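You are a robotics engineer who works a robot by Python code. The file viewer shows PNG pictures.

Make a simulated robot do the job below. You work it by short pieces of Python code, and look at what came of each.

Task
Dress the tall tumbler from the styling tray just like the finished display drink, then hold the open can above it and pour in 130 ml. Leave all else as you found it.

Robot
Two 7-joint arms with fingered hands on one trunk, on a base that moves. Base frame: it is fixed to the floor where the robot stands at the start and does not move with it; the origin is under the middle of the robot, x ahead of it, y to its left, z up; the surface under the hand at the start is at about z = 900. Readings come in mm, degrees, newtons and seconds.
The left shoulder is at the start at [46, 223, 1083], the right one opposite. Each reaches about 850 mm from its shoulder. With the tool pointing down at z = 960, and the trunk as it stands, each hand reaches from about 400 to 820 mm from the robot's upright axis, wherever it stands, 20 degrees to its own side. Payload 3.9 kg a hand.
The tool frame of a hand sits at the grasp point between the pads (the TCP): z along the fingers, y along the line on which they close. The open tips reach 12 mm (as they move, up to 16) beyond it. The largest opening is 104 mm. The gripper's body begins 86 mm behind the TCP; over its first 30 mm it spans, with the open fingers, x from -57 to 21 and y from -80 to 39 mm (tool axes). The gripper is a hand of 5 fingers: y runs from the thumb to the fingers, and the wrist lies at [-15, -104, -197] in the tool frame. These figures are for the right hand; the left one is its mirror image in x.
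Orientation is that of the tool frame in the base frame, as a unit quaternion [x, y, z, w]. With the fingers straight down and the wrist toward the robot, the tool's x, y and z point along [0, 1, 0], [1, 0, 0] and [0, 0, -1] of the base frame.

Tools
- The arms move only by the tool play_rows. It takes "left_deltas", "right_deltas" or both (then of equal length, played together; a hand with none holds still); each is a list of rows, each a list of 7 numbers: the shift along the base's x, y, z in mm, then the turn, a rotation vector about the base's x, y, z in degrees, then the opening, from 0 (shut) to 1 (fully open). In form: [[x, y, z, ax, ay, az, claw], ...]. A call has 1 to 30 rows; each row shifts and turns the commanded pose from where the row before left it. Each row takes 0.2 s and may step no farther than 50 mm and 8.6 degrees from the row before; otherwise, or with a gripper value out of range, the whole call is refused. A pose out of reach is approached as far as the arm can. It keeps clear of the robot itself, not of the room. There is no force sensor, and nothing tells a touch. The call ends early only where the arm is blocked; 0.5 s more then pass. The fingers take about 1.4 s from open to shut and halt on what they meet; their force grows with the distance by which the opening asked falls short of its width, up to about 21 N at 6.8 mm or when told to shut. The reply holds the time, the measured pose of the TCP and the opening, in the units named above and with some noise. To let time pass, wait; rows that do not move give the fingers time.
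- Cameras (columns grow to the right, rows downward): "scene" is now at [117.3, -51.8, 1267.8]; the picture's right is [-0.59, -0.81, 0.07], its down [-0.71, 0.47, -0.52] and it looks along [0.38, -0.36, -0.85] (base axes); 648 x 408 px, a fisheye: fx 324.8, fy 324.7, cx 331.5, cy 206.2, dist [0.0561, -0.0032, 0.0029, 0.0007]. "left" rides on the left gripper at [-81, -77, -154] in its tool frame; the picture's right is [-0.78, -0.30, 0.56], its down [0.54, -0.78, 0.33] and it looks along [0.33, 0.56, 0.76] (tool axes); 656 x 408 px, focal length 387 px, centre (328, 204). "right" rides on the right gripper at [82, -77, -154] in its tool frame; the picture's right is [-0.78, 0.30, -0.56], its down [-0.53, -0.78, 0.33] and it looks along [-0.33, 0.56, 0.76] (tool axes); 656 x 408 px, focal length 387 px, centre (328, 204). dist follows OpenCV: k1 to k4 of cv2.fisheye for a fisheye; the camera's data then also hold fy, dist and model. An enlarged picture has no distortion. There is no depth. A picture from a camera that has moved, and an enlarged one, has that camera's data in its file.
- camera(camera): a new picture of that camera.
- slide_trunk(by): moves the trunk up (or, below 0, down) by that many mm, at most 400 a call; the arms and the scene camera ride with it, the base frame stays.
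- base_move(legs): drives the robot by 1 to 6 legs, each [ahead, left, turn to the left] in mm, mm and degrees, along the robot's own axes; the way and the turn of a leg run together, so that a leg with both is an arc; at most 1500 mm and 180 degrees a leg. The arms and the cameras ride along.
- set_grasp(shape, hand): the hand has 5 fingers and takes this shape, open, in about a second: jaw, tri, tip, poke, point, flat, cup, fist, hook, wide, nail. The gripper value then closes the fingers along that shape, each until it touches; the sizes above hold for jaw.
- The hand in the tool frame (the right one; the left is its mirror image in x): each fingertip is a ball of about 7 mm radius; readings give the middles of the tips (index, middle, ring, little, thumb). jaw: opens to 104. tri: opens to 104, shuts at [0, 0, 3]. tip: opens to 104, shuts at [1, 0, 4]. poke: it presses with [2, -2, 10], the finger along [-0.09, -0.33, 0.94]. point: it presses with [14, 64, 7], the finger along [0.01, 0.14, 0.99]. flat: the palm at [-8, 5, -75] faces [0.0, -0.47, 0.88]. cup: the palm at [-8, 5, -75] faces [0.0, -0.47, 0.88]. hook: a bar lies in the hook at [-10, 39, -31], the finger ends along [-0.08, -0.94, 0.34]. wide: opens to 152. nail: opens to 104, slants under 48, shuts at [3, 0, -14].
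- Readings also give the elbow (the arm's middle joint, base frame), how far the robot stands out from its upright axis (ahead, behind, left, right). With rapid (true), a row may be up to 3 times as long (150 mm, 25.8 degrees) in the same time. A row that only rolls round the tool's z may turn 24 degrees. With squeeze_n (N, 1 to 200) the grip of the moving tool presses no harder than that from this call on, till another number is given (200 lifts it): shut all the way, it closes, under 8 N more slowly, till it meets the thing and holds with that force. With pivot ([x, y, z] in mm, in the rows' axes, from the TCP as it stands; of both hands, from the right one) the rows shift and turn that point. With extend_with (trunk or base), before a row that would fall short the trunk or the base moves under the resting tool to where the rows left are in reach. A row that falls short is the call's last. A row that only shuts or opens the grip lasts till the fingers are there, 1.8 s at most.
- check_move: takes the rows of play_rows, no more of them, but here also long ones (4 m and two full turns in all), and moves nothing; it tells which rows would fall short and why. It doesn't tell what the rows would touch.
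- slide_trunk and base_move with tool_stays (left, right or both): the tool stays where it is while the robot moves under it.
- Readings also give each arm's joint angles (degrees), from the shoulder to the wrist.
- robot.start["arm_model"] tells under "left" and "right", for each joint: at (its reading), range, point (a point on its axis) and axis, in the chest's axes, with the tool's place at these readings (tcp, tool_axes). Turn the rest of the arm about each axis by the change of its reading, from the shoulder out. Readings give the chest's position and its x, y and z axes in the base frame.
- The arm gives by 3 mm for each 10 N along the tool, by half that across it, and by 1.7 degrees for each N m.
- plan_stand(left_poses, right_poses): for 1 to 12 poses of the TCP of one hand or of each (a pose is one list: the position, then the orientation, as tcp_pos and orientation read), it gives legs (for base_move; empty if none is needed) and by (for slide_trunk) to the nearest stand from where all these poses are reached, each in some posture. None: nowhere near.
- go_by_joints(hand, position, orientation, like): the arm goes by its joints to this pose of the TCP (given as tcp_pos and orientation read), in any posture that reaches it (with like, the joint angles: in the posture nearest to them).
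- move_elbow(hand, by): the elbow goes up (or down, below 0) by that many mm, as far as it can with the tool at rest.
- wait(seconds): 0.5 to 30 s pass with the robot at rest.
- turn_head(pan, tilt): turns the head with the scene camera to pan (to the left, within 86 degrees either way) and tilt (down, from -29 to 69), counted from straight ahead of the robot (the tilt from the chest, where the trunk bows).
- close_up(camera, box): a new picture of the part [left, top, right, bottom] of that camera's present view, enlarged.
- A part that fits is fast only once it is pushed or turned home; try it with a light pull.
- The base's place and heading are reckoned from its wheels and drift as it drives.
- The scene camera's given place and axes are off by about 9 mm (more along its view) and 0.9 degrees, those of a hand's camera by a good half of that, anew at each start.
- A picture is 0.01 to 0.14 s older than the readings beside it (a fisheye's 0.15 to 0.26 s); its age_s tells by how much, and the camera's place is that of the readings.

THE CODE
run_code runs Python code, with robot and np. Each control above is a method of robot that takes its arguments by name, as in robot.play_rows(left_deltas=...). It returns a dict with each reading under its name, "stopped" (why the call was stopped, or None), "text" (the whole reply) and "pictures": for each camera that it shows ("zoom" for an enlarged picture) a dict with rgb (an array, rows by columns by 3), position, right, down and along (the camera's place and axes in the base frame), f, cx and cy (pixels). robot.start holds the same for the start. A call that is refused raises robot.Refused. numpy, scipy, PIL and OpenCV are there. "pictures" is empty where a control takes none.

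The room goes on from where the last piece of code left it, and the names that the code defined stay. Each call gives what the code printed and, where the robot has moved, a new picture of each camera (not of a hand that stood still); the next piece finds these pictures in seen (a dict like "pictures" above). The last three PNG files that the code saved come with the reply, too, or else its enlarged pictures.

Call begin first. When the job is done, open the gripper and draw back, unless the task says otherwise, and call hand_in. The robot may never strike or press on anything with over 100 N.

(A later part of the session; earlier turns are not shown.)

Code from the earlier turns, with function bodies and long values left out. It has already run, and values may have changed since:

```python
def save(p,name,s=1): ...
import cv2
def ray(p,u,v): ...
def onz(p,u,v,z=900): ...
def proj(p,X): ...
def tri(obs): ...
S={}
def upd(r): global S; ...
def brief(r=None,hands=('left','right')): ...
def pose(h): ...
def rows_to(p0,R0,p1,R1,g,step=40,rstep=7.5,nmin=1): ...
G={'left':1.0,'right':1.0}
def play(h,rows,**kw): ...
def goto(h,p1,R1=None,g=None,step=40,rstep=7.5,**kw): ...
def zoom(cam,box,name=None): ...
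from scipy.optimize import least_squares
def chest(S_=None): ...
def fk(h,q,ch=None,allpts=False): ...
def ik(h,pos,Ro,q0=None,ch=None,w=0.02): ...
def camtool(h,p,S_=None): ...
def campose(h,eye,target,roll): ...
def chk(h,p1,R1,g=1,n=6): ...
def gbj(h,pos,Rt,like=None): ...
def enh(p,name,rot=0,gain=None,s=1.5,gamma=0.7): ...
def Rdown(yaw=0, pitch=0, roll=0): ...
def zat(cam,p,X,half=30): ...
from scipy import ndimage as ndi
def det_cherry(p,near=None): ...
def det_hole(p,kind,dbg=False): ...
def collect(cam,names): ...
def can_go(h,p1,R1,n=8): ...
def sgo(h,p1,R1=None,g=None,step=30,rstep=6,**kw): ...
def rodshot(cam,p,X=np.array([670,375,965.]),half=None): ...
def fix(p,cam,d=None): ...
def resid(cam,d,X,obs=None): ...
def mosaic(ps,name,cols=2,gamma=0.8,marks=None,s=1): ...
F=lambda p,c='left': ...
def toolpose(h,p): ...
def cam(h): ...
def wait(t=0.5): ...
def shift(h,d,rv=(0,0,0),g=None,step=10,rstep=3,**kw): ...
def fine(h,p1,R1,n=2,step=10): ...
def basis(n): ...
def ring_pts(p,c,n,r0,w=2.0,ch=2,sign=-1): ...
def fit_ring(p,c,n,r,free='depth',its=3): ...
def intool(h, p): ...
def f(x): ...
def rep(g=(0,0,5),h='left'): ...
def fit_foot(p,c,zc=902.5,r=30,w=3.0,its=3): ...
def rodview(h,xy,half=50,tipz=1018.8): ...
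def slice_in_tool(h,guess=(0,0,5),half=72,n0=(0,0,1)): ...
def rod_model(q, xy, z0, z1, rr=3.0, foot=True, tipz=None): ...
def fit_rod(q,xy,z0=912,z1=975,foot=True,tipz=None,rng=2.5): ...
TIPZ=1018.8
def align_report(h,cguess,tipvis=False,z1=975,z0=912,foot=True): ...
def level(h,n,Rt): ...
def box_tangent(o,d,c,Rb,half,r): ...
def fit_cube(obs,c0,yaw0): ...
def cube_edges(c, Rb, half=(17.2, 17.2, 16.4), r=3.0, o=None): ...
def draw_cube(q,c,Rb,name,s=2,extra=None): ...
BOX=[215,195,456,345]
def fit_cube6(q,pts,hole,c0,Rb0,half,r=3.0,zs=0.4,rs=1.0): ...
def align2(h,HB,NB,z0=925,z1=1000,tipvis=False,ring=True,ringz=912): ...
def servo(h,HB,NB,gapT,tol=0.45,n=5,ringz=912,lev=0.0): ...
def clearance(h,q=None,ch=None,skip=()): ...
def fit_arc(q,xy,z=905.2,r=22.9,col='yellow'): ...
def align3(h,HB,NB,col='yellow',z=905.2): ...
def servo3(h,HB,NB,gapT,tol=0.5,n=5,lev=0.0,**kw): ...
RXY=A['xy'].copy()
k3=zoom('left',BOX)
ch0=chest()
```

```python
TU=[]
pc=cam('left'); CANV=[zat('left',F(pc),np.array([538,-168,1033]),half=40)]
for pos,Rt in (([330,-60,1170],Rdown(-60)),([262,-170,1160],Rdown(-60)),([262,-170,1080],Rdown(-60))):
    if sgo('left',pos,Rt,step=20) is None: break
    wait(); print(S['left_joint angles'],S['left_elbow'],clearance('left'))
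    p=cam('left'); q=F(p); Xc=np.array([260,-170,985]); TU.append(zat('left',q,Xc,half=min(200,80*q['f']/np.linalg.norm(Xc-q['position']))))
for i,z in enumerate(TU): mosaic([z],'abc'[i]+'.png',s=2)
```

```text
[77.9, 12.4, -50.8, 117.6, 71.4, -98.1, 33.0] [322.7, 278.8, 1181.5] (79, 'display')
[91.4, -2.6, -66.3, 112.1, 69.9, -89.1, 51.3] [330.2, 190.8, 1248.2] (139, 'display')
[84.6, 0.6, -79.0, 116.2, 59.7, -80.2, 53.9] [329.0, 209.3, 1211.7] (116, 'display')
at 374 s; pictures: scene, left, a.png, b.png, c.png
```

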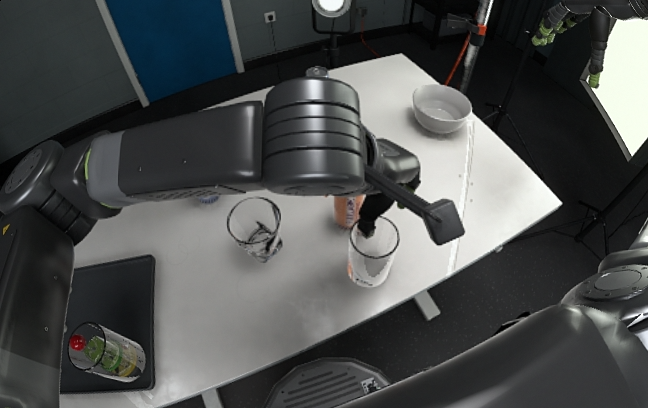

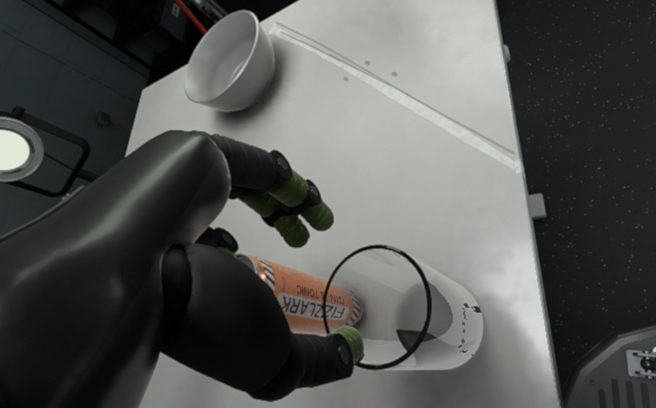

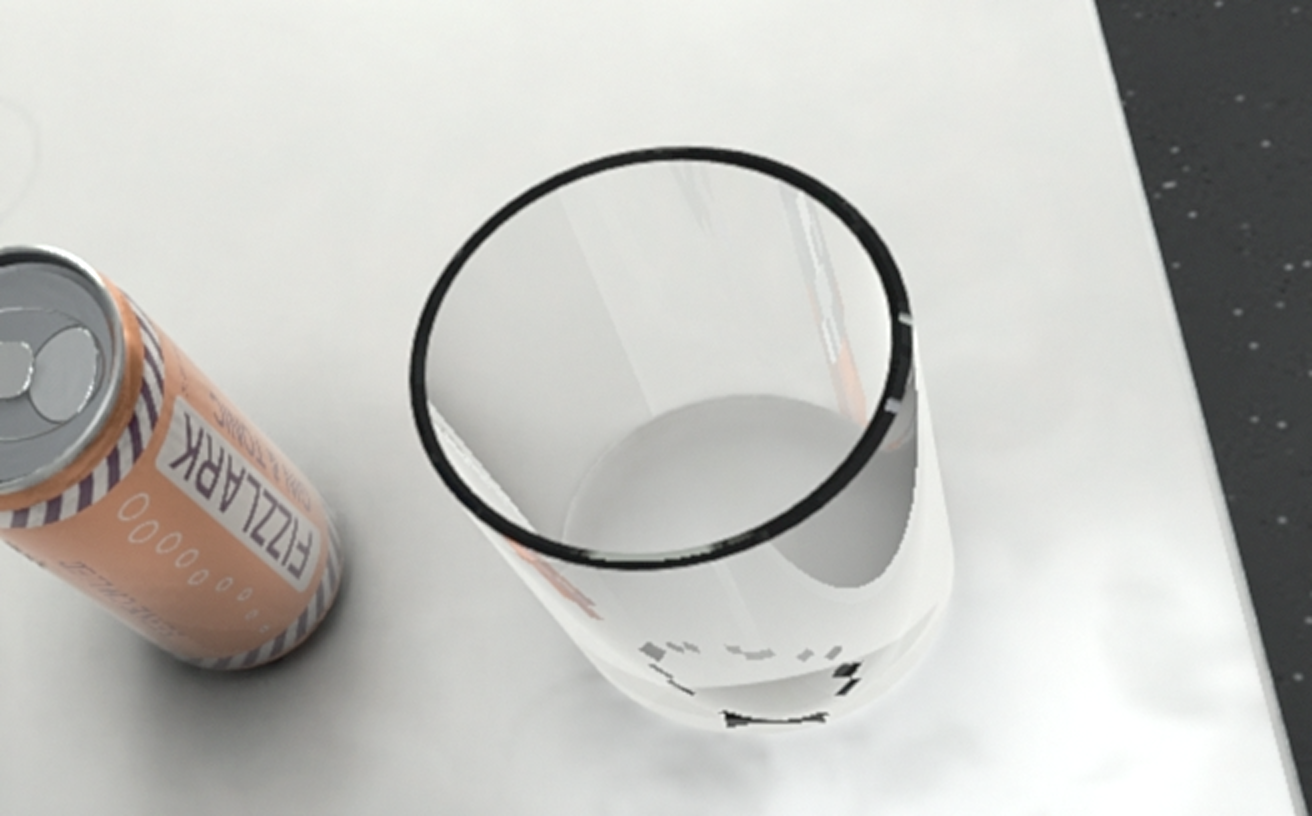

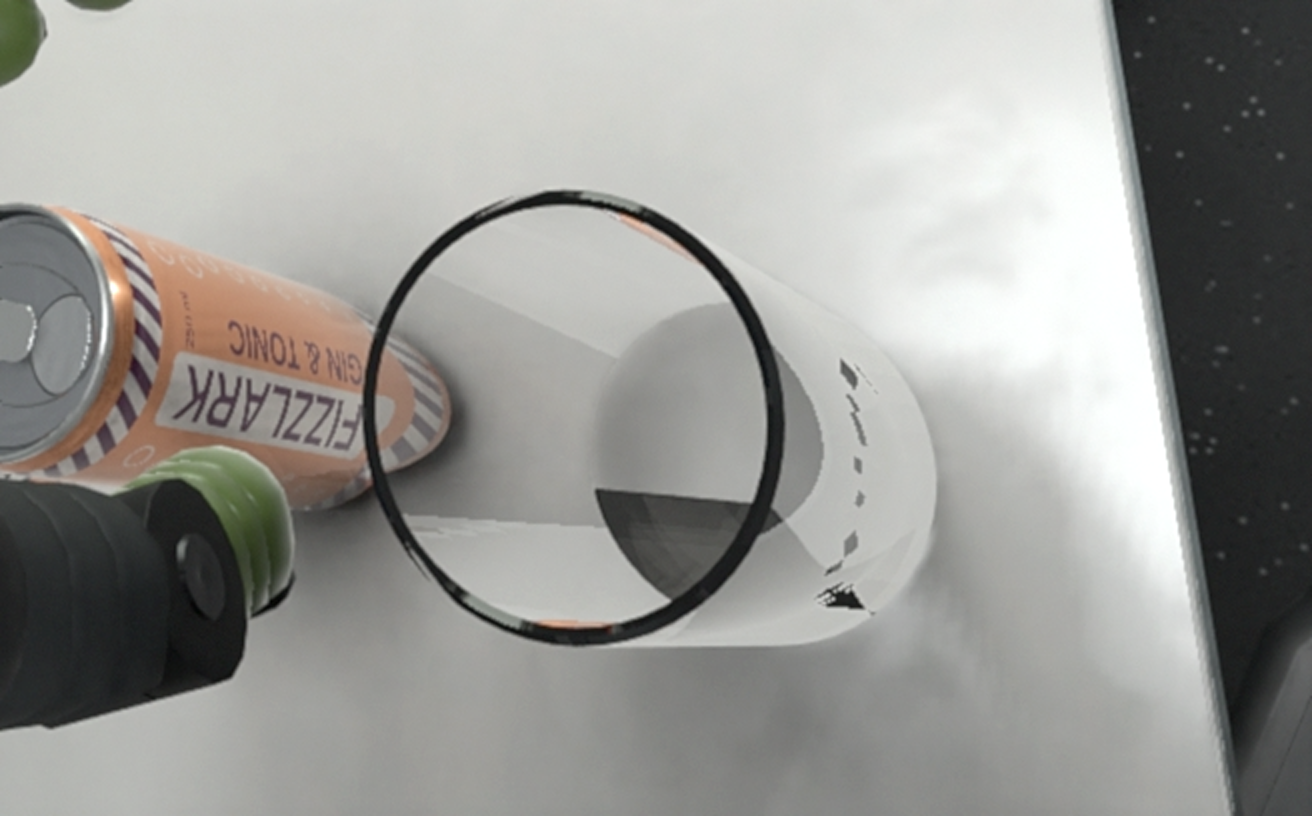

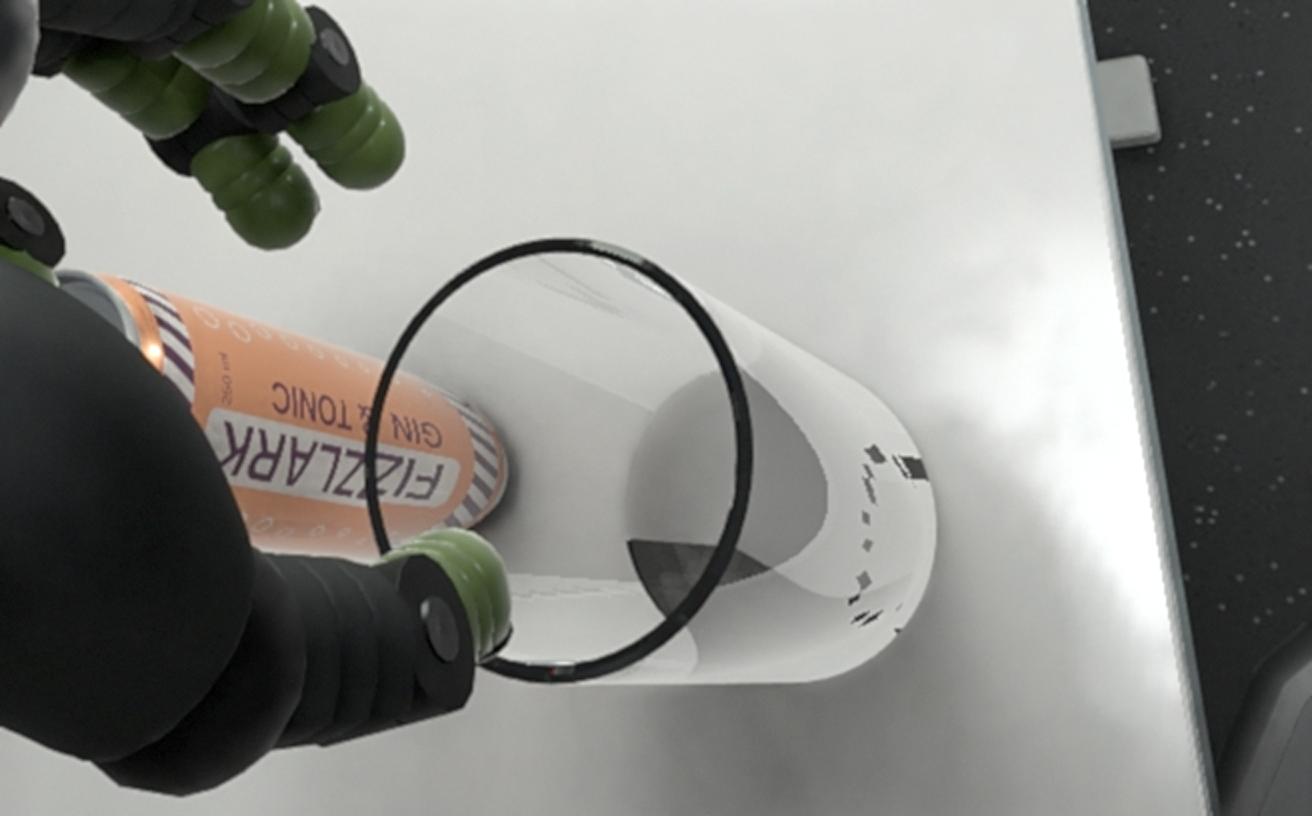

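```python
def rim_pts(q,c,r0,w=6):
    img=cv2.GaussianBlur(q['rgb'].astype(np.float32).mean(2),(0,0),0.6); rs=np.linspace(r0-w,r0+w,241); I=[];O=[]
    for th in np.radians(np.arange(0,360,3)):
        Xp=np.array(c)+np.outer(rs,[np.cos(th),np.sin(th),0]); uv=proj(q,Xp)
        if uv.min()<2 or uv[:,0].max()>img.shape[1]-2 or uv[:,1].max()>img.shape[0]-2: continue
        pr=ndi.map_coordinates(img,[uv[:,1]-0.5,uv[:,0]-0.5],order=1); lo=pr.min(); hi=min(np.median(pr[:15]),np.median(pr[-15:]))
        if lo>0.4*hi: continue
        i=np.argmin(pr); thr=(lo+hi)/2; a=i; b=i
        while a>0 and pr[a]<thr: a-=1
        while b<len(pr)-1 and pr[b]<thr: b+=1
        if 1.5<rs[b]-rs[a]<3.6: I.append(uv[a]); O.append(uv[b])
    return np.array(I),np.array(O)
def fit_rim(qs,c,rin=35.,rout=37.3,fixr=False,fixz=False,w=7):
    c=np.array(c,float)
    for it in range(3):
        data=[]
        for q in qs:
            I,O=rim_pts(q,c,(rin+rout)/2,w=w if it==0 else 3.5)
            data.append((q['position'],np.array([ray(q,*x)[1] for x in I]),np.array([ray(q,*x)[1] for x in O])))
        def f(x):
            out=[]
            for o,DI,DO in data:
                for D,r in ((DI,x[3]),(DO,x[4])):
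                    Xp=o+D*((x[2]-o[2])/D[:,2])[:,None]; out.append(np.hypot(Xp[:,0]-x[0],Xp[:,1]-x[1])-r)
            return np.r_[np.concatenate(out),(x[3:]-[rin,rout])*(30 if fixr else 0),(x[2]-c[2])*(30 if fixz else 0)]
        s=least_squares(f,np.r_[c,rin,rout],loss='soft_l1',f_scale=0.2); c=s.x[:3]
        if not fixr: rin,rout=s.x[3:]
    return c,rin,rout,np.median(abs(s.fun)),[len(d[1]) for d in data]
qs=[F(z) for z in TU]
c0,e=tri([(qs[0],662/2,358/2),(qs[1],574/2,417/2),(qs[2],558/2,460/2)]); print(c0,e)
TC,RIN,ROUT,e,k=fit_rim(qs,c0); print(TC,RIN,ROUT,e,k)
for q in qs: print(fit_rim([q],TC,RIN,ROUT,fixz=True))
# outer foot
for q,pts in ((qs[1],[(936,490),(900,372),(900,595),(800,644)]),(qs[2],[(937,520),(900,420),(900,630),(810,681)]),(qs[0],[(953,570),(900,680),(770,738),(640,705)])):
    print('foot r',[round(np.linalg.norm(onz(q,u/2,v/2,901)[:2]-TC[:2]),1) for u,v in pts])
for zf in (912,915,918):
  for q,pts in ((qs[1],[(596,440),(620,358),(680,312),(600,495),(640,572)]),(qs[2],[(625,500),(652,412),(710,372),(640,572)]),(qs[0],[(565,530),(600,455),(652,414),(750,394),(830,410)])):
    print(zf,'floor r',[round(np.linalg.norm(onz(q,u/2,v/2,zf)[:2]-TC[:2]),1) for u,v in pts])
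```

```text
[ 263.44 -165.54 1017.9 ] [1.0, 0.4, 0.7]
[ 265.97 -166.72 1018.05] 34.062567293436864 36.58314516889714 0.2401963906711444 [120, 109, 97]
(array([ 266.9 , -167.58, 1018.05]), np.float64(34.21567844324707), np.float64(36.76298042385494), np.float64(0.038679560051583906), [114])
(array([ 265.74, -166.46, 1018.05]), np.float64(34.0805717855611), np.float64(36.60659323141673), np.float64(0.05311540518222557), [110])
(array([ 265.88, -166.73, 1018.05]), np.float64(34.00277527318656), np.float64(36.539778535076934), np.float64(0.04423310121548951), [97])
foot r [np.float64(36.4), np.float64(36.7), np.float64(37.0), np.float64(36.4)]
foot r [np.float64(36.1), np.float64(36.4), np.float64(35.8), np.float64(36.2)]
foot r [np.float64(35.2), np.float64(34.8), np.float64(35.9), np.float64(36.3)]
912 floor r [np.float64(32.1), np.float64(33.4), np.float64(33.3), np.float64(32.4), np.float64(33.0)]
912 floor r [np.float64(33.2), np.float64(34.5), np.float64(33.6), np.float64(32.8)]
912 floor r [np.float64(34.8), np.float64(35.8), np.float64(36.1), np.float64(34.8), np.float64(34.0)]
915 floor r [np.float64(31.0), np.float64(32.4), np.float64(32.5), np.float64(31.4), np.float64(32.4)]
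915 floor r [np.float64(31.9), np.float64(33.2), np.float64(32.7), np.float64(31.6)]
915 floor r [np.float64(34.0), np.float64(34.6), np.float64(34.8), np.float64(33.6), np.float64(33.1)]
918 floor r [np.float64(29.9), np.float64(31.3), np.float64(31.8), np.float64(30.4), np.float64(31.7)]
918 floor r [np.float64(30.5), np.float64(31.9), np.float64(31.8), np.float64(30.5)]
918 floor r [np.float64(33.3), np.float64(33.5), np.float64(33.5), np.float64(32.5), np.float64(32.2)]
at 374 s; pictures: none, as the robot has not moved
```

```python
sgo('left',[266,-167,1165],Rdown(-60),step=20)
sgo('left',[450,50,1190],Rdown(-35)); 
upd(robot.turn_head(pan=28,tilt=38))
upd(robot.set_grasp(shape='tip',hand='left')); play('left',[[0,0,0,0,0,0,0.3]])
RS=Rdown(15)
sgo('left',[640,330,1150],RS); sgo('left',[680,363,1060],RS,step=15); wait(); print(S['left_joint angles'],clearance('left'))
p=cam('left'); z=zat('left',F(p),np.array([680,363,975]),half=62); q=F(z)
a1=fit_arc(q,RXY,z=905.2); a2=fit_arc(q,RXY,z=944.2,col='green'); print(a1[:2],a2[:2])
xy=(a1[0]+a2[0])/2
Pm,_,_=rod_model(q,xy,985,1015,foot=False,tipz=TIPZ)
mosaic([z],'a.png',marks=[np.r_[proj(q,Pm[::3]),proj(q,a1[2][::4]),proj(q,a2[2][::4])]],s=2); print(toolpose('left',z)[0])
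```

```text
[82.2, 36.7, -67.5, 53.0, 55.6, -67.3, 30.9] (111, 'display')
(array([680.62, 363.25]), np.float64(0.026563689469046636)) (array([681.31, 363.9 ]), np.float64(0.059007057960567266))
[ 677.08  363.76 1059.12]
at 389 s; pictures: scene, left, a.png
```

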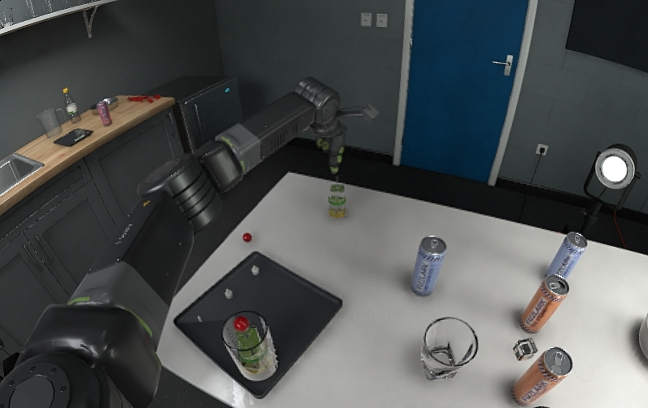

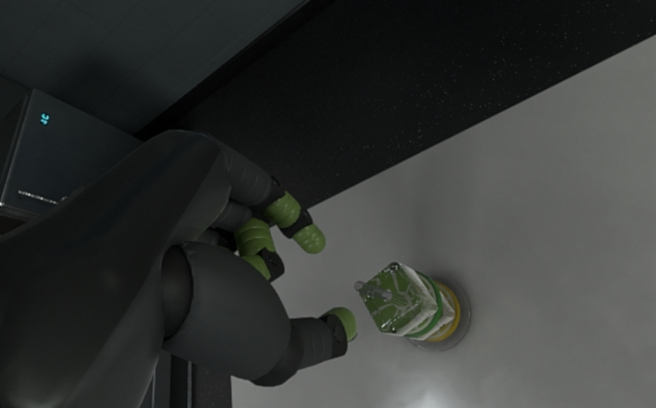

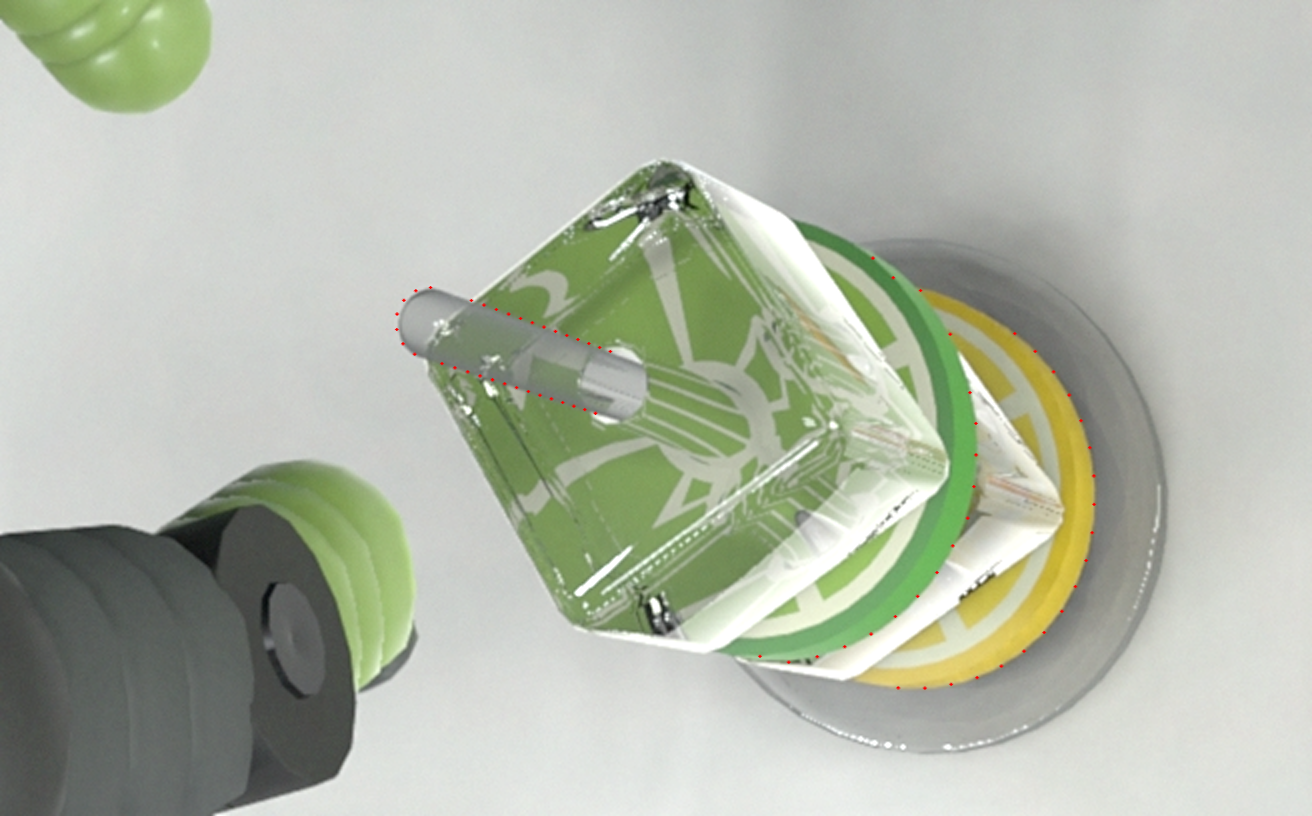

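```python
RXY=np.array([680.8,363.4])
shift('left',[3.6,-0.3,-20],[0,0,12],g=0.25,step=5,rstep=2); wait()
def stack_off(h):
    p=cam(h); z=zat(h,F(p,h),np.array([RXY[0],RXY[1],965]),half=75); q=F(z,h); t,Rt=toolpose(h,z)
    a1=fit_arc(q,RXY,z=905.2); a2=fit_arc(q,RXY,z=944.2,col='green'); xy=(a1[0]+a2[0])/2-[0.15,0.15]
    print('rod',xy,'tcp',t,'off',xy-t[:2],'tilt',np.degrees(Rt.apply([0,0,-1])[:2])); return xy-t[:2],t,z,q,xy
off,t,z,q,xy=stack_off('left')
shift('left',[0.8*off[0],0.8*off[1],1011.5-t[2]],step=4); wait()
off,t,z,q,xy=stack_off('left')
Pm,_,_=rod_model(q,xy,985,1015,foot=False,tipz=TIPZ)
mosaic([z],'a.png',marks=[proj(q,Pm[::3])],s=2)
zs=zoom('scene',[310,160,364,214]); mosaic([zs],'b.png',s=1.5,gamma=0.7)
```

```text
rod [682.62 364.25] tcp [ 683.99  364.13 1038.46] off [-1.38  0.12] tilt [0.11 0.14]
rod [680.15 364.1 ] tcp [ 679.81  364.14 1012.78] off [ 0.34 -0.04] tilt [0.18 0.16]
at 393 s; pictures: scene, left, a.png, b.png
```

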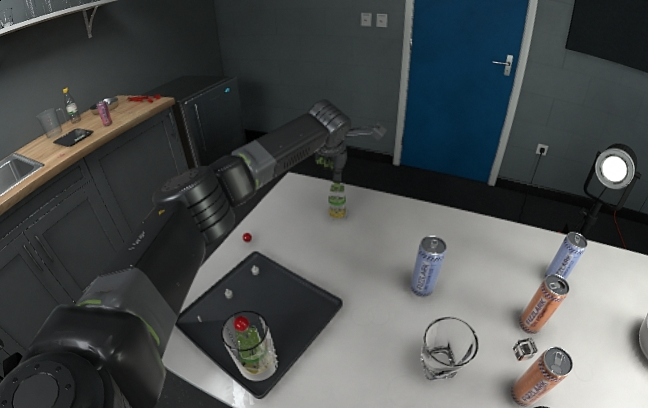

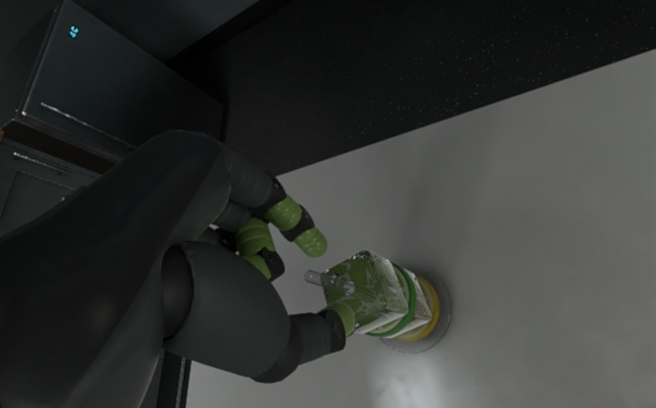

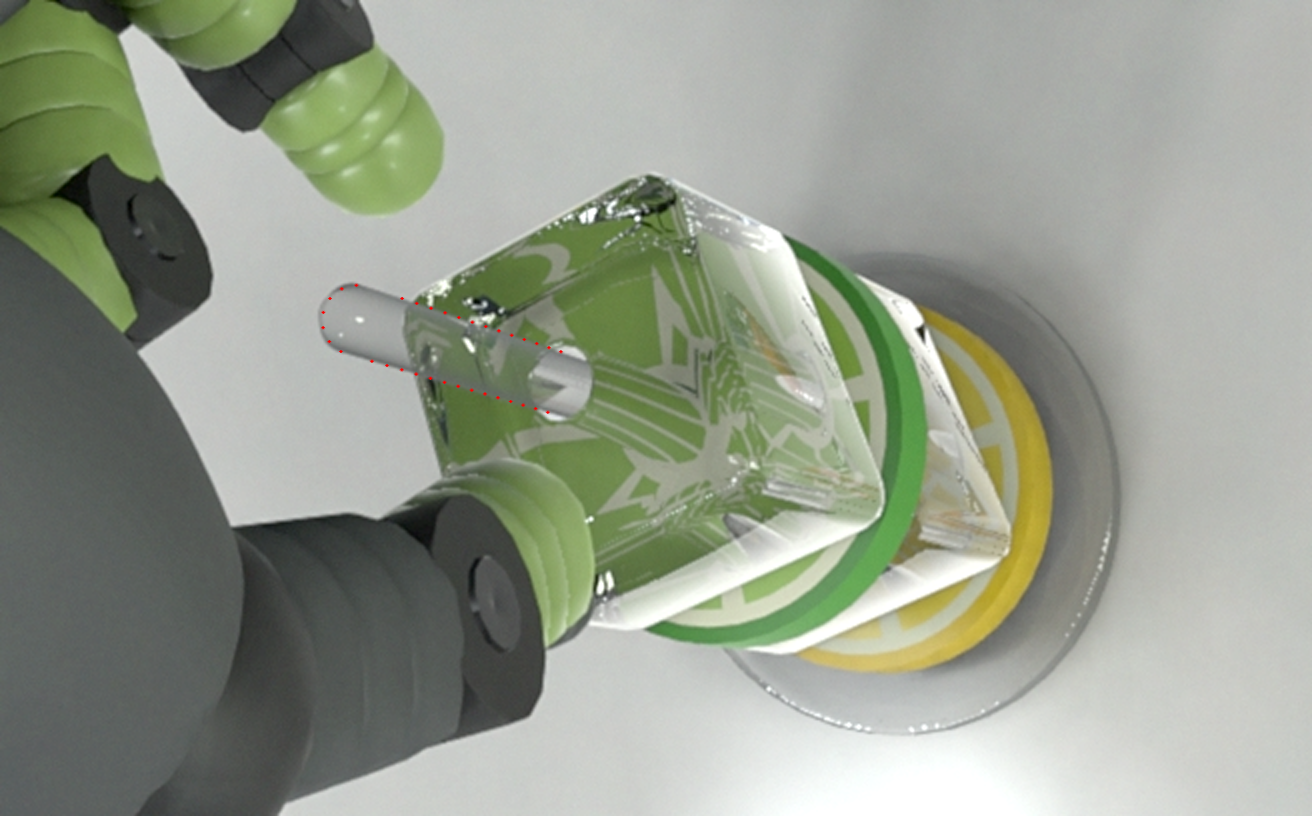

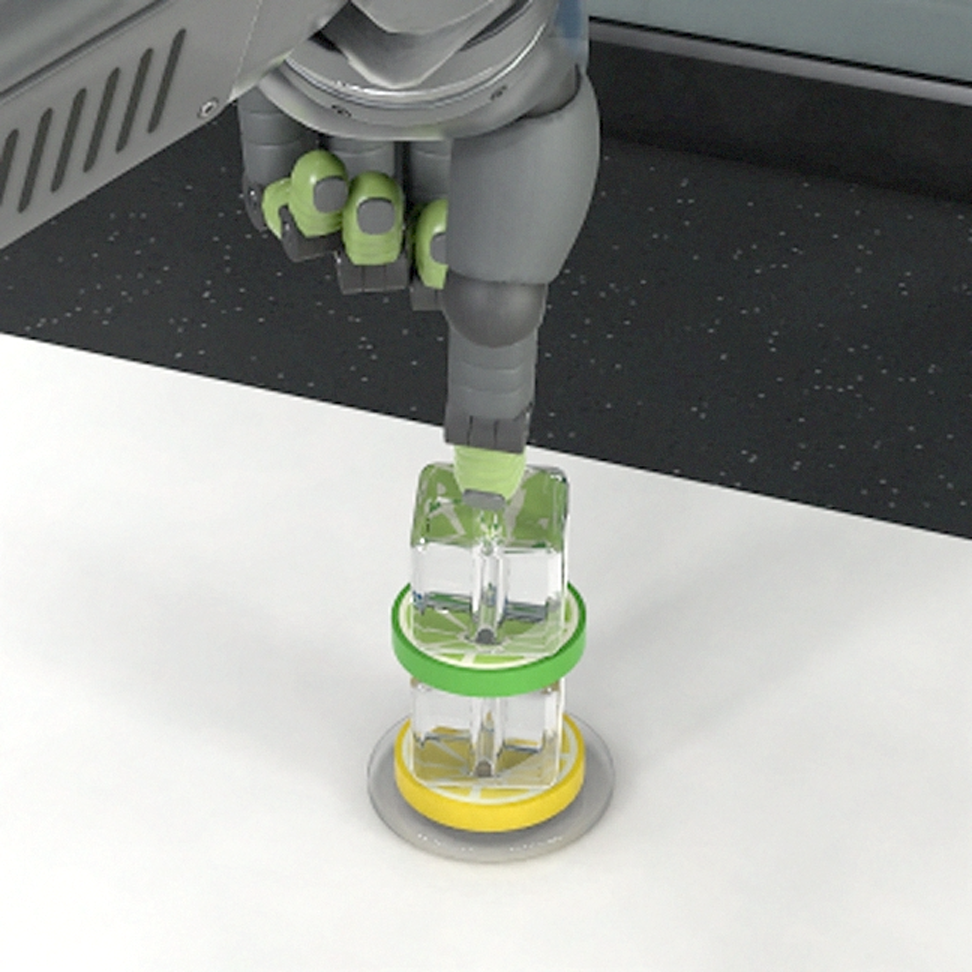

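```python
BX=[270,220,480,385]
shift('left',[0,0,-2],g=0.11,step=2); wait(); k0=zoom('left',BX)
play('left',[[0,0,0,0,0,0,0.0]],squeeze_n=10); wait(); k1=zoom('left',BX); print(S['left_grip_width'],S['left_fingertips'],S['left_tcp_pos'])
shift('left',[0,0,8],step=2); wait(); k2=zoom('left',BX); print(S['left_grip_width'],S['left_fingertips'],S['left_tcp_pos'])
wait(3); k3=zoom('left',BX); print(S['left_grip_width'],S['left_fingertips'])
mosaic([k0,k1,k2,k3],'a.png')
zs=zoom('scene',[310,165,364,219]); mosaic([zs],'b.png',gamma=0.7)
```

```text
2.0 [[-1.7, 6.5, 4.0], [9.2, -3.3, -54.6], [24.7, -8.2, -62.1], [36.1, -7.9, -67.0], [0.4, -8.3, 3.5]] [680.5, 364.0, 1009.1]
0.8 [[-1.7, 6.5, 4.0], [9.0, -2.0, -59.0], [24.6, -5.0, -65.1], [37.2, -5.7, -70.2], [0.4, -8.3, 3.5]] [679.8, 363.7, 1018.3]
0.8 [[-1.7, 6.5, 4.0], [9.0, -2.0, -59.0], [24.6, -5.0, -65.1], [37.2, -5.7, -70.2], [0.4, -8.3, 3.5]]
at 400 s; pictures: scene, left, a.png, b.png
```

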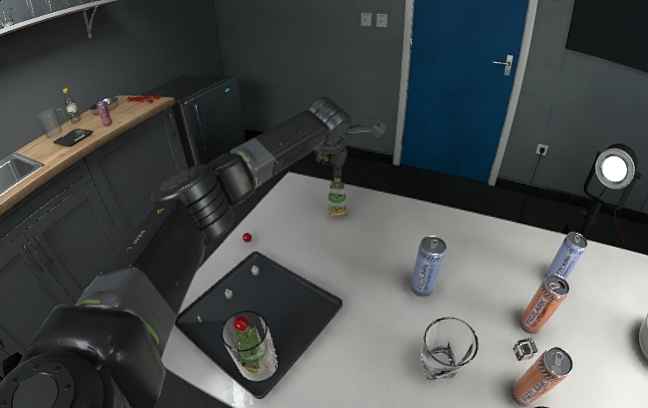

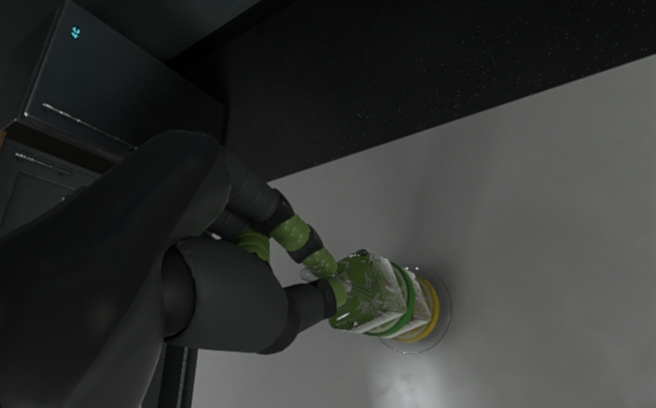

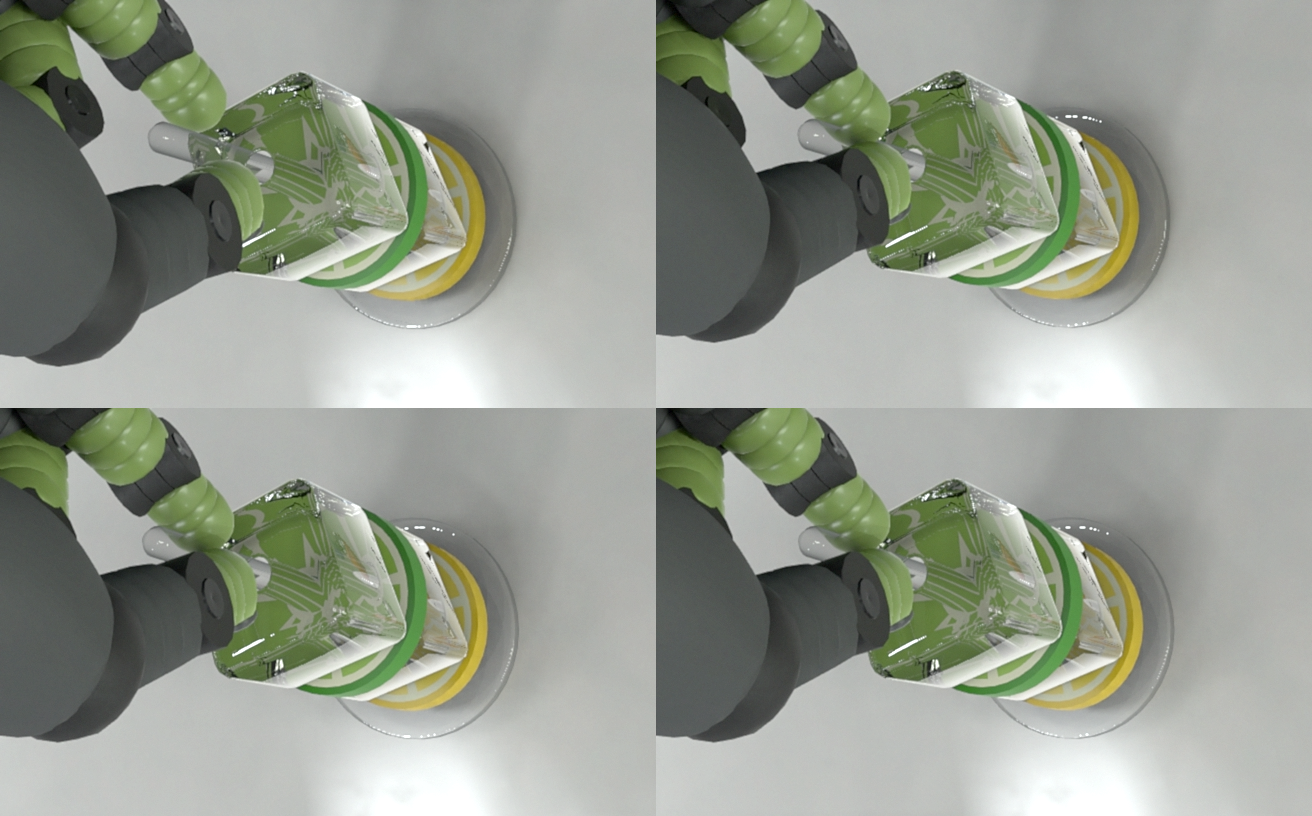

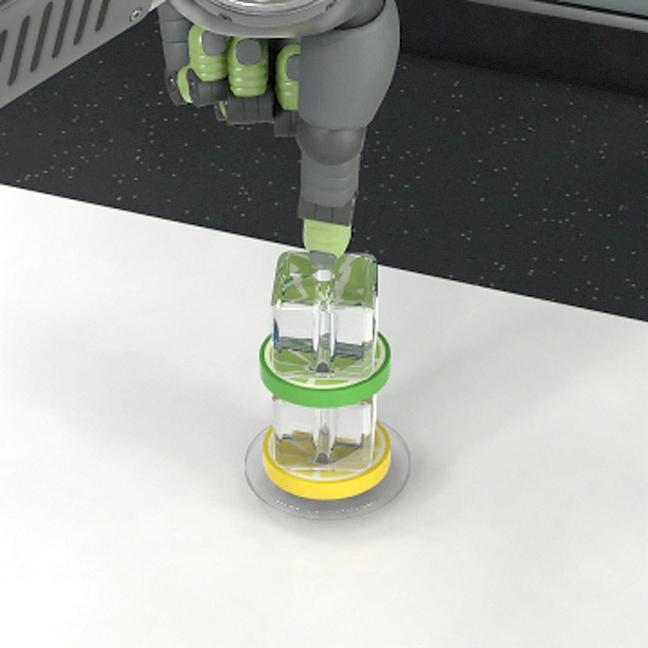

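```python
def smooth(h,p1,R1=None,vmax=12,rmax=2.5,g=None,**kw):
    p0,R0=pose(h); R1=R0 if R1 is None else R1; g=G[h] if g is None else g
    ok,t=can_go(h,p1,R1)
    if not ok: print('NOT REACHABLE',t[:300]); return None
    dp=np.array(p1,float)-p0; rv=(R1*R0.inv()).as_rotvec(degrees=True)
    n=int(min(30,max(4,np.ceil(1.5*np.linalg.norm(dp)/vmax),np.ceil(1.5*np.linalg.norm(rv)/rmax))))
    s=np.linspace(0,1,n+1); w=np.diff(3*s**2-2*s**3)
    return play(h,[list(map(float,list(dp*k)+list(rv*k)+[g])) for k in w],**kw)
smooth('left',[560,250,1022],Rdown(-5)); wait(); k4=zoom('left',BX); print(S['left_grip_width'],S['left_fingertips'],clearance('left'))
mosaic([k3,k4],'a.png')
```

```text
0.3 [[-0.9, 7.8, 4.7], [9.0, -2.0, -59.0], [26.1, -3.8, -64.6], [37.2, -5.7, -70.2], [0.3, -7.5, 3.2]] (110, 'display')
at 405 s; pictures: scene, left, a.png
```

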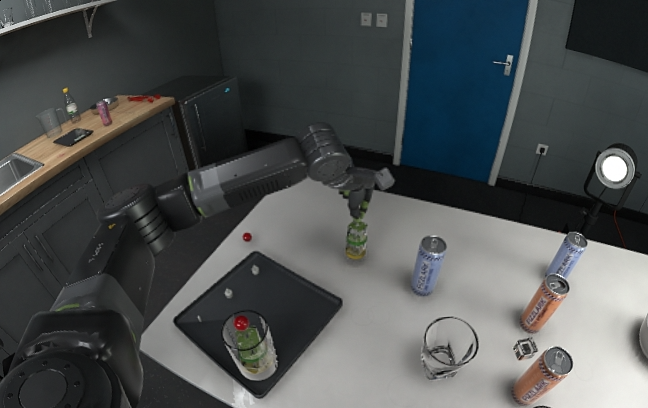

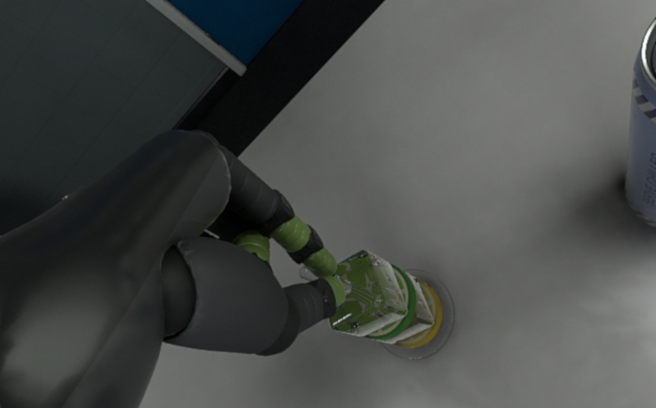

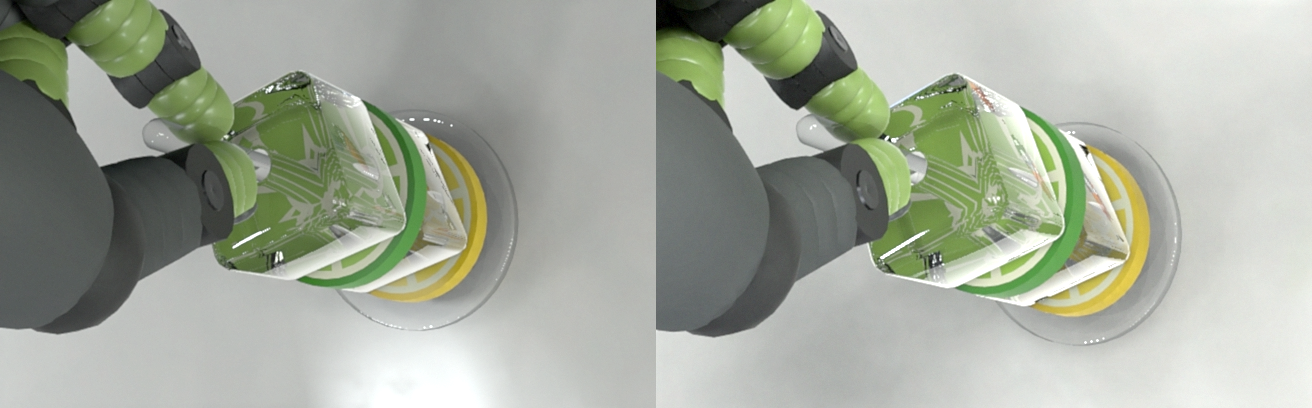

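```python
def arc_pts(q,c,ax,col,r=22.9,w=3.0):
    a=q['rgb'].astype(np.float32); s=a.sum(2)+15
    img=((a[...,0]+a[...,1])/2-a[...,2])/s if col=='yellow' else (a[...,1]-(a[...,0]+a[...,2])/2)/s
    img=cv2.GaussianBlur(img,(0,0),0.8); o=q['position']; e1=(o-c)-ax*((o-c)@ax); e1/=np.linalg.norm(e1); e2=np.cross(ax,e1)
    rs=np.linspace(r-w,r+w,101); pts=[]
    for th in np.radians(np.arange(-75,76,3)):
        uv=proj(q,c+np.outer(rs,np.cos(th)*e1+np.sin(th)*e2))
        if uv.min()<2 or uv[:,0].max()>img.shape[1]-2 or uv[:,1].max()>img.shape[0]-2: continue
        pr=ndi.map_coordinates(img,[uv[:,1]-0.5,uv[:,0]-0.5],order=1); g=-ndi.gaussian_filter1d(pr,2,order=1); i=np.argmax(g)
        if pr[-8:].mean()<0.07 and pr.max()>0.12: pts.append(uv[i])
    return np.array(pts)
def stack_in_tool(h,x0=None,L=None):
    # x = grip point (x,y at tool z=4), tilt (x,y), L = distance grip -> foot's underside
    z=zoom(h,BX); q=intool(h,z); x=np.array(x0 if x0 is not None else [0,0,0,0,105.5],float); Lp=x[4]
    def un(x):
        ax=np.array([x[2]/100,x[3]/100,1]); ax/=np.linalg.norm(ax); g=np.array([x[0],x[1],4.]); return g,ax,g+ax*(x[4]-5.2),g+ax*(x[4]-44.2)
    for it in range(4):
        g,ax,c1,c2=un(x); D=[np.array([ray(q,*uv)[1] for uv in arc_pts(q,c,ax,col,w=6 if it==0 else 2)]) for c,col in ((c1,'yellow'),(c2,'green'))]; o=q['position']
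        def f(x):
            g,ax,c1,c2=un(x); out=[]
            for c,d in zip((c1,c2),D):
                if len(d): Xp=o+d*(((c-o)@ax)/(d@ax))[:,None]; out.append((np.linalg.norm(Xp-c,axis=1)-22.9)/0.5)
            return np.r_[np.concatenate(out),(x[:2]-[0,-0.3])/0.5,(x[4]-Lp)/0.5]
        x=least_squares(f,x,loss='soft_l1').x
    g,ax,c1,c2=un(x); t,Rt=toolpose(h,z); foot=g+ax*x[4]
    print('x',x,'foot(tool)',foot,'foot(world)',t+Rt.apply(foot),'world tilt',np.degrees(Rt.apply(-ax)[:2]),'w',S[h+'_grip_width'],'t',S['t'])
    return x,foot,ax,z,t,Rt
x,foot,ax,z,t,Rt=stack_in_tool('left')
for i in range(3):
    wait(2); x,foot,ax,z,t,Rt=stack_in_tool('left',np.r_[x[:4],105.5])
mosaic([k4,z],'a.png')
```

```text
x [  0.81   2.99  -2.05  -7.62 105.56] foot(tool) [ -1.35  -5.03 109.24] foot(world) [555.32 250.52 912.86] world tilt [4.28 0.65] w 0.3 t 405.3
x [  0.75   3.05  -2.92  -8.1  105.52] foot(tool) [ -2.32  -5.46 109.13] foot(world) [554.95 249.46 913.06] world tilt [4.58 1.12] w 0.5 t 407.3
x [  0.58   2.98  -2.66  -8.04 105.55] foot(tool) [ -2.22  -5.47 109.17] foot(world) [554.93 249.56 912.92] world tilt [4.54 0.98] w 0.5 t 409.3
x [  0.28   2.68  -3.    -7.74 105.64] foot(tool) [ -2.87  -5.47 109.27] foot(world) [554.89 248.9  912.92] world tilt [4.38 1.18] w 0.9 t 411.3
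at 411 s; pictures: scene, a.png
```

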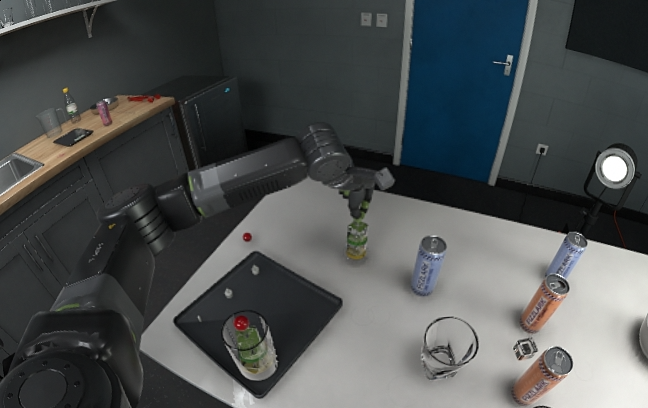

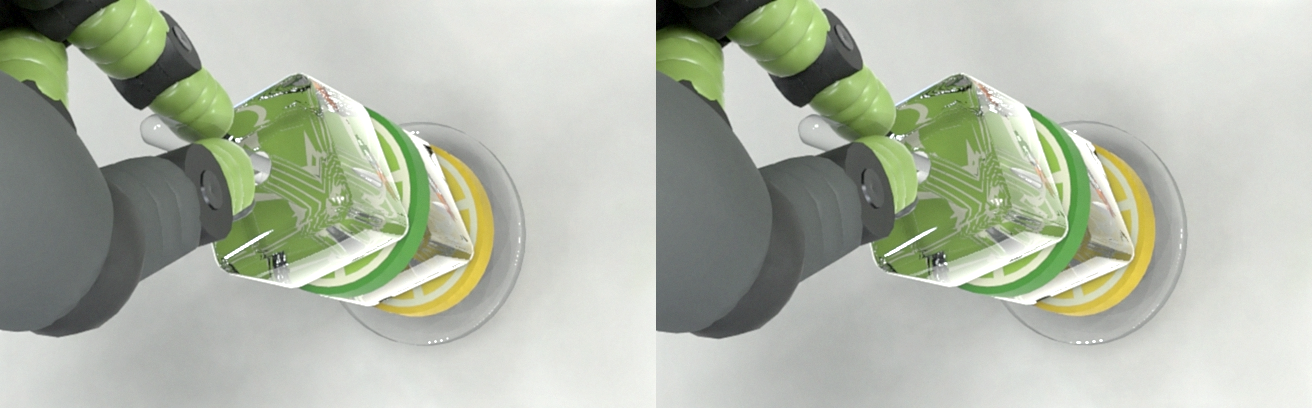

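```python
smooth('left',[500,190,1175],Rdown(-25,3.5),vmax=22,rmax=4)
x,foot,ax,z,t,Rt=stack_in_tool('left',np.r_[x[:4],105.5])
if S['left_grip_width']<3 and abs(x[0])<2.5:
    RG=Rdown(-60,3.5)
    tgt=np.array([TC[0],TC[1],1018+28])-RG.apply(foot)
    smooth('left',tgt+[0,0,10],RG,vmax=28,rmax=4)
    upd(robot.turn_head(pan=-20,tilt=55))
    x,foot,ax,z,t,Rt=stack_in_tool('left',np.r_[x[:4],105.5]); print(clearance('left'))
    p=cam('left'); zr=zat('left',F(p),TC,half=75); rc=fit_rim([F(zr)],TC,RIN,ROUT,fixr=True); print(rc)
    mosaic([z,zr],'a.png')
```

```text
x [ -0.    -0.3    5.31 -12.71 105.5 ] foot(tool) [  5.55 -13.58 108.51] foot(world) [ 497.42  198.31 1065.48] world tilt [ 2.28 -4.01] w 0.1 t 415.0
Traceback (most recent call last):
  File "code75", line 9, in <module>
    x,foot,ax,z,t,Rt=stack_in_tool('left',np.r_[x[:4],105.5]); print(clearance('left'))
                     ~~~~~~~~~~~~~^^^^^^^^^^^^^^^^^^^^^^^^^^^
  File "code74", line 25, in stack_in_tool
    x=least_squares(f,x,loss='soft_l1').x
      ~~~~~~~~~~~~~^^^^^^^^^^^^^^^^^^^^
  File "code74", line 24, in f
    return np.r_[np.concatenate(out),(x[:2]-[0,-0.3])/0.5,(x[4]-Lp)/0.5]
                 ~~~~~~~~~~~~~~^^^^^
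ValueError: need at least one array to concatenate
at 422 s; pictures: scene, left, 826_zoom.png, 830_zoom.png
```

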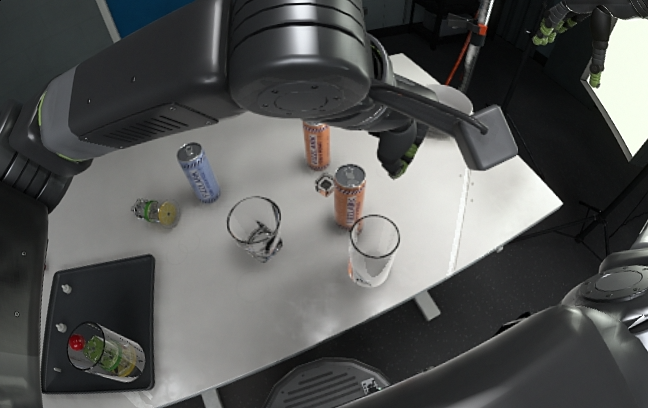

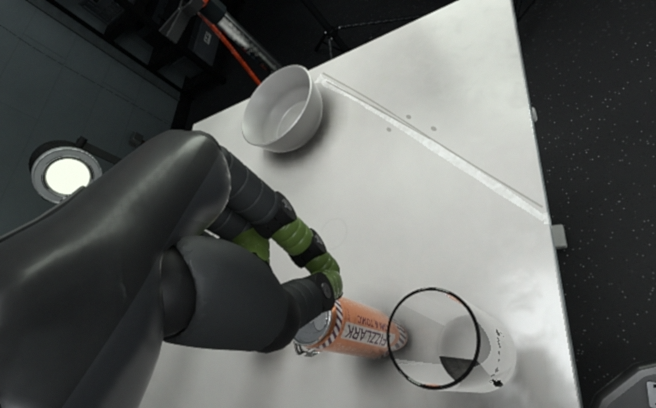

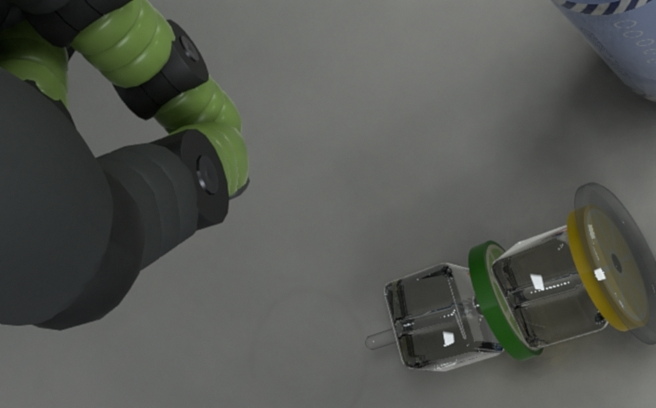

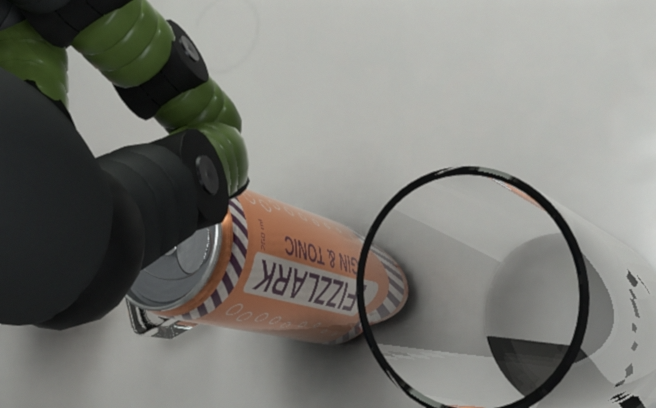

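```python
play('left',[[0,0,0,0,0,0,0.6]],squeeze_n=200)
sgo('left',[450,60,1190],Rdown(-35))
upd(robot.set_grasp(shape='tri',hand='left')); G['left']=1.0
upd(robot.turn_head(pan=22,tilt=45))
LY=[]
for pos,Rt in (([560,250,1110],Rdown(-20)),([560,330,1080],Rdown(30))):
    sgo('left',pos,Rt,g=0.7); wait(); p=cam('left'); Xc=np.array([520,205,920]); q=F(p)
    LY.append(zat('left',q,Xc,half=80*q['f']/np.linalg.norm(Xc-q['position'])))
mosaic([LY[0]],'a.png',s=2); mosaic([LY[1]],'b.png',s=2)
```

```text
at 435 s; pictures: scene, left, a.png, b.png
```

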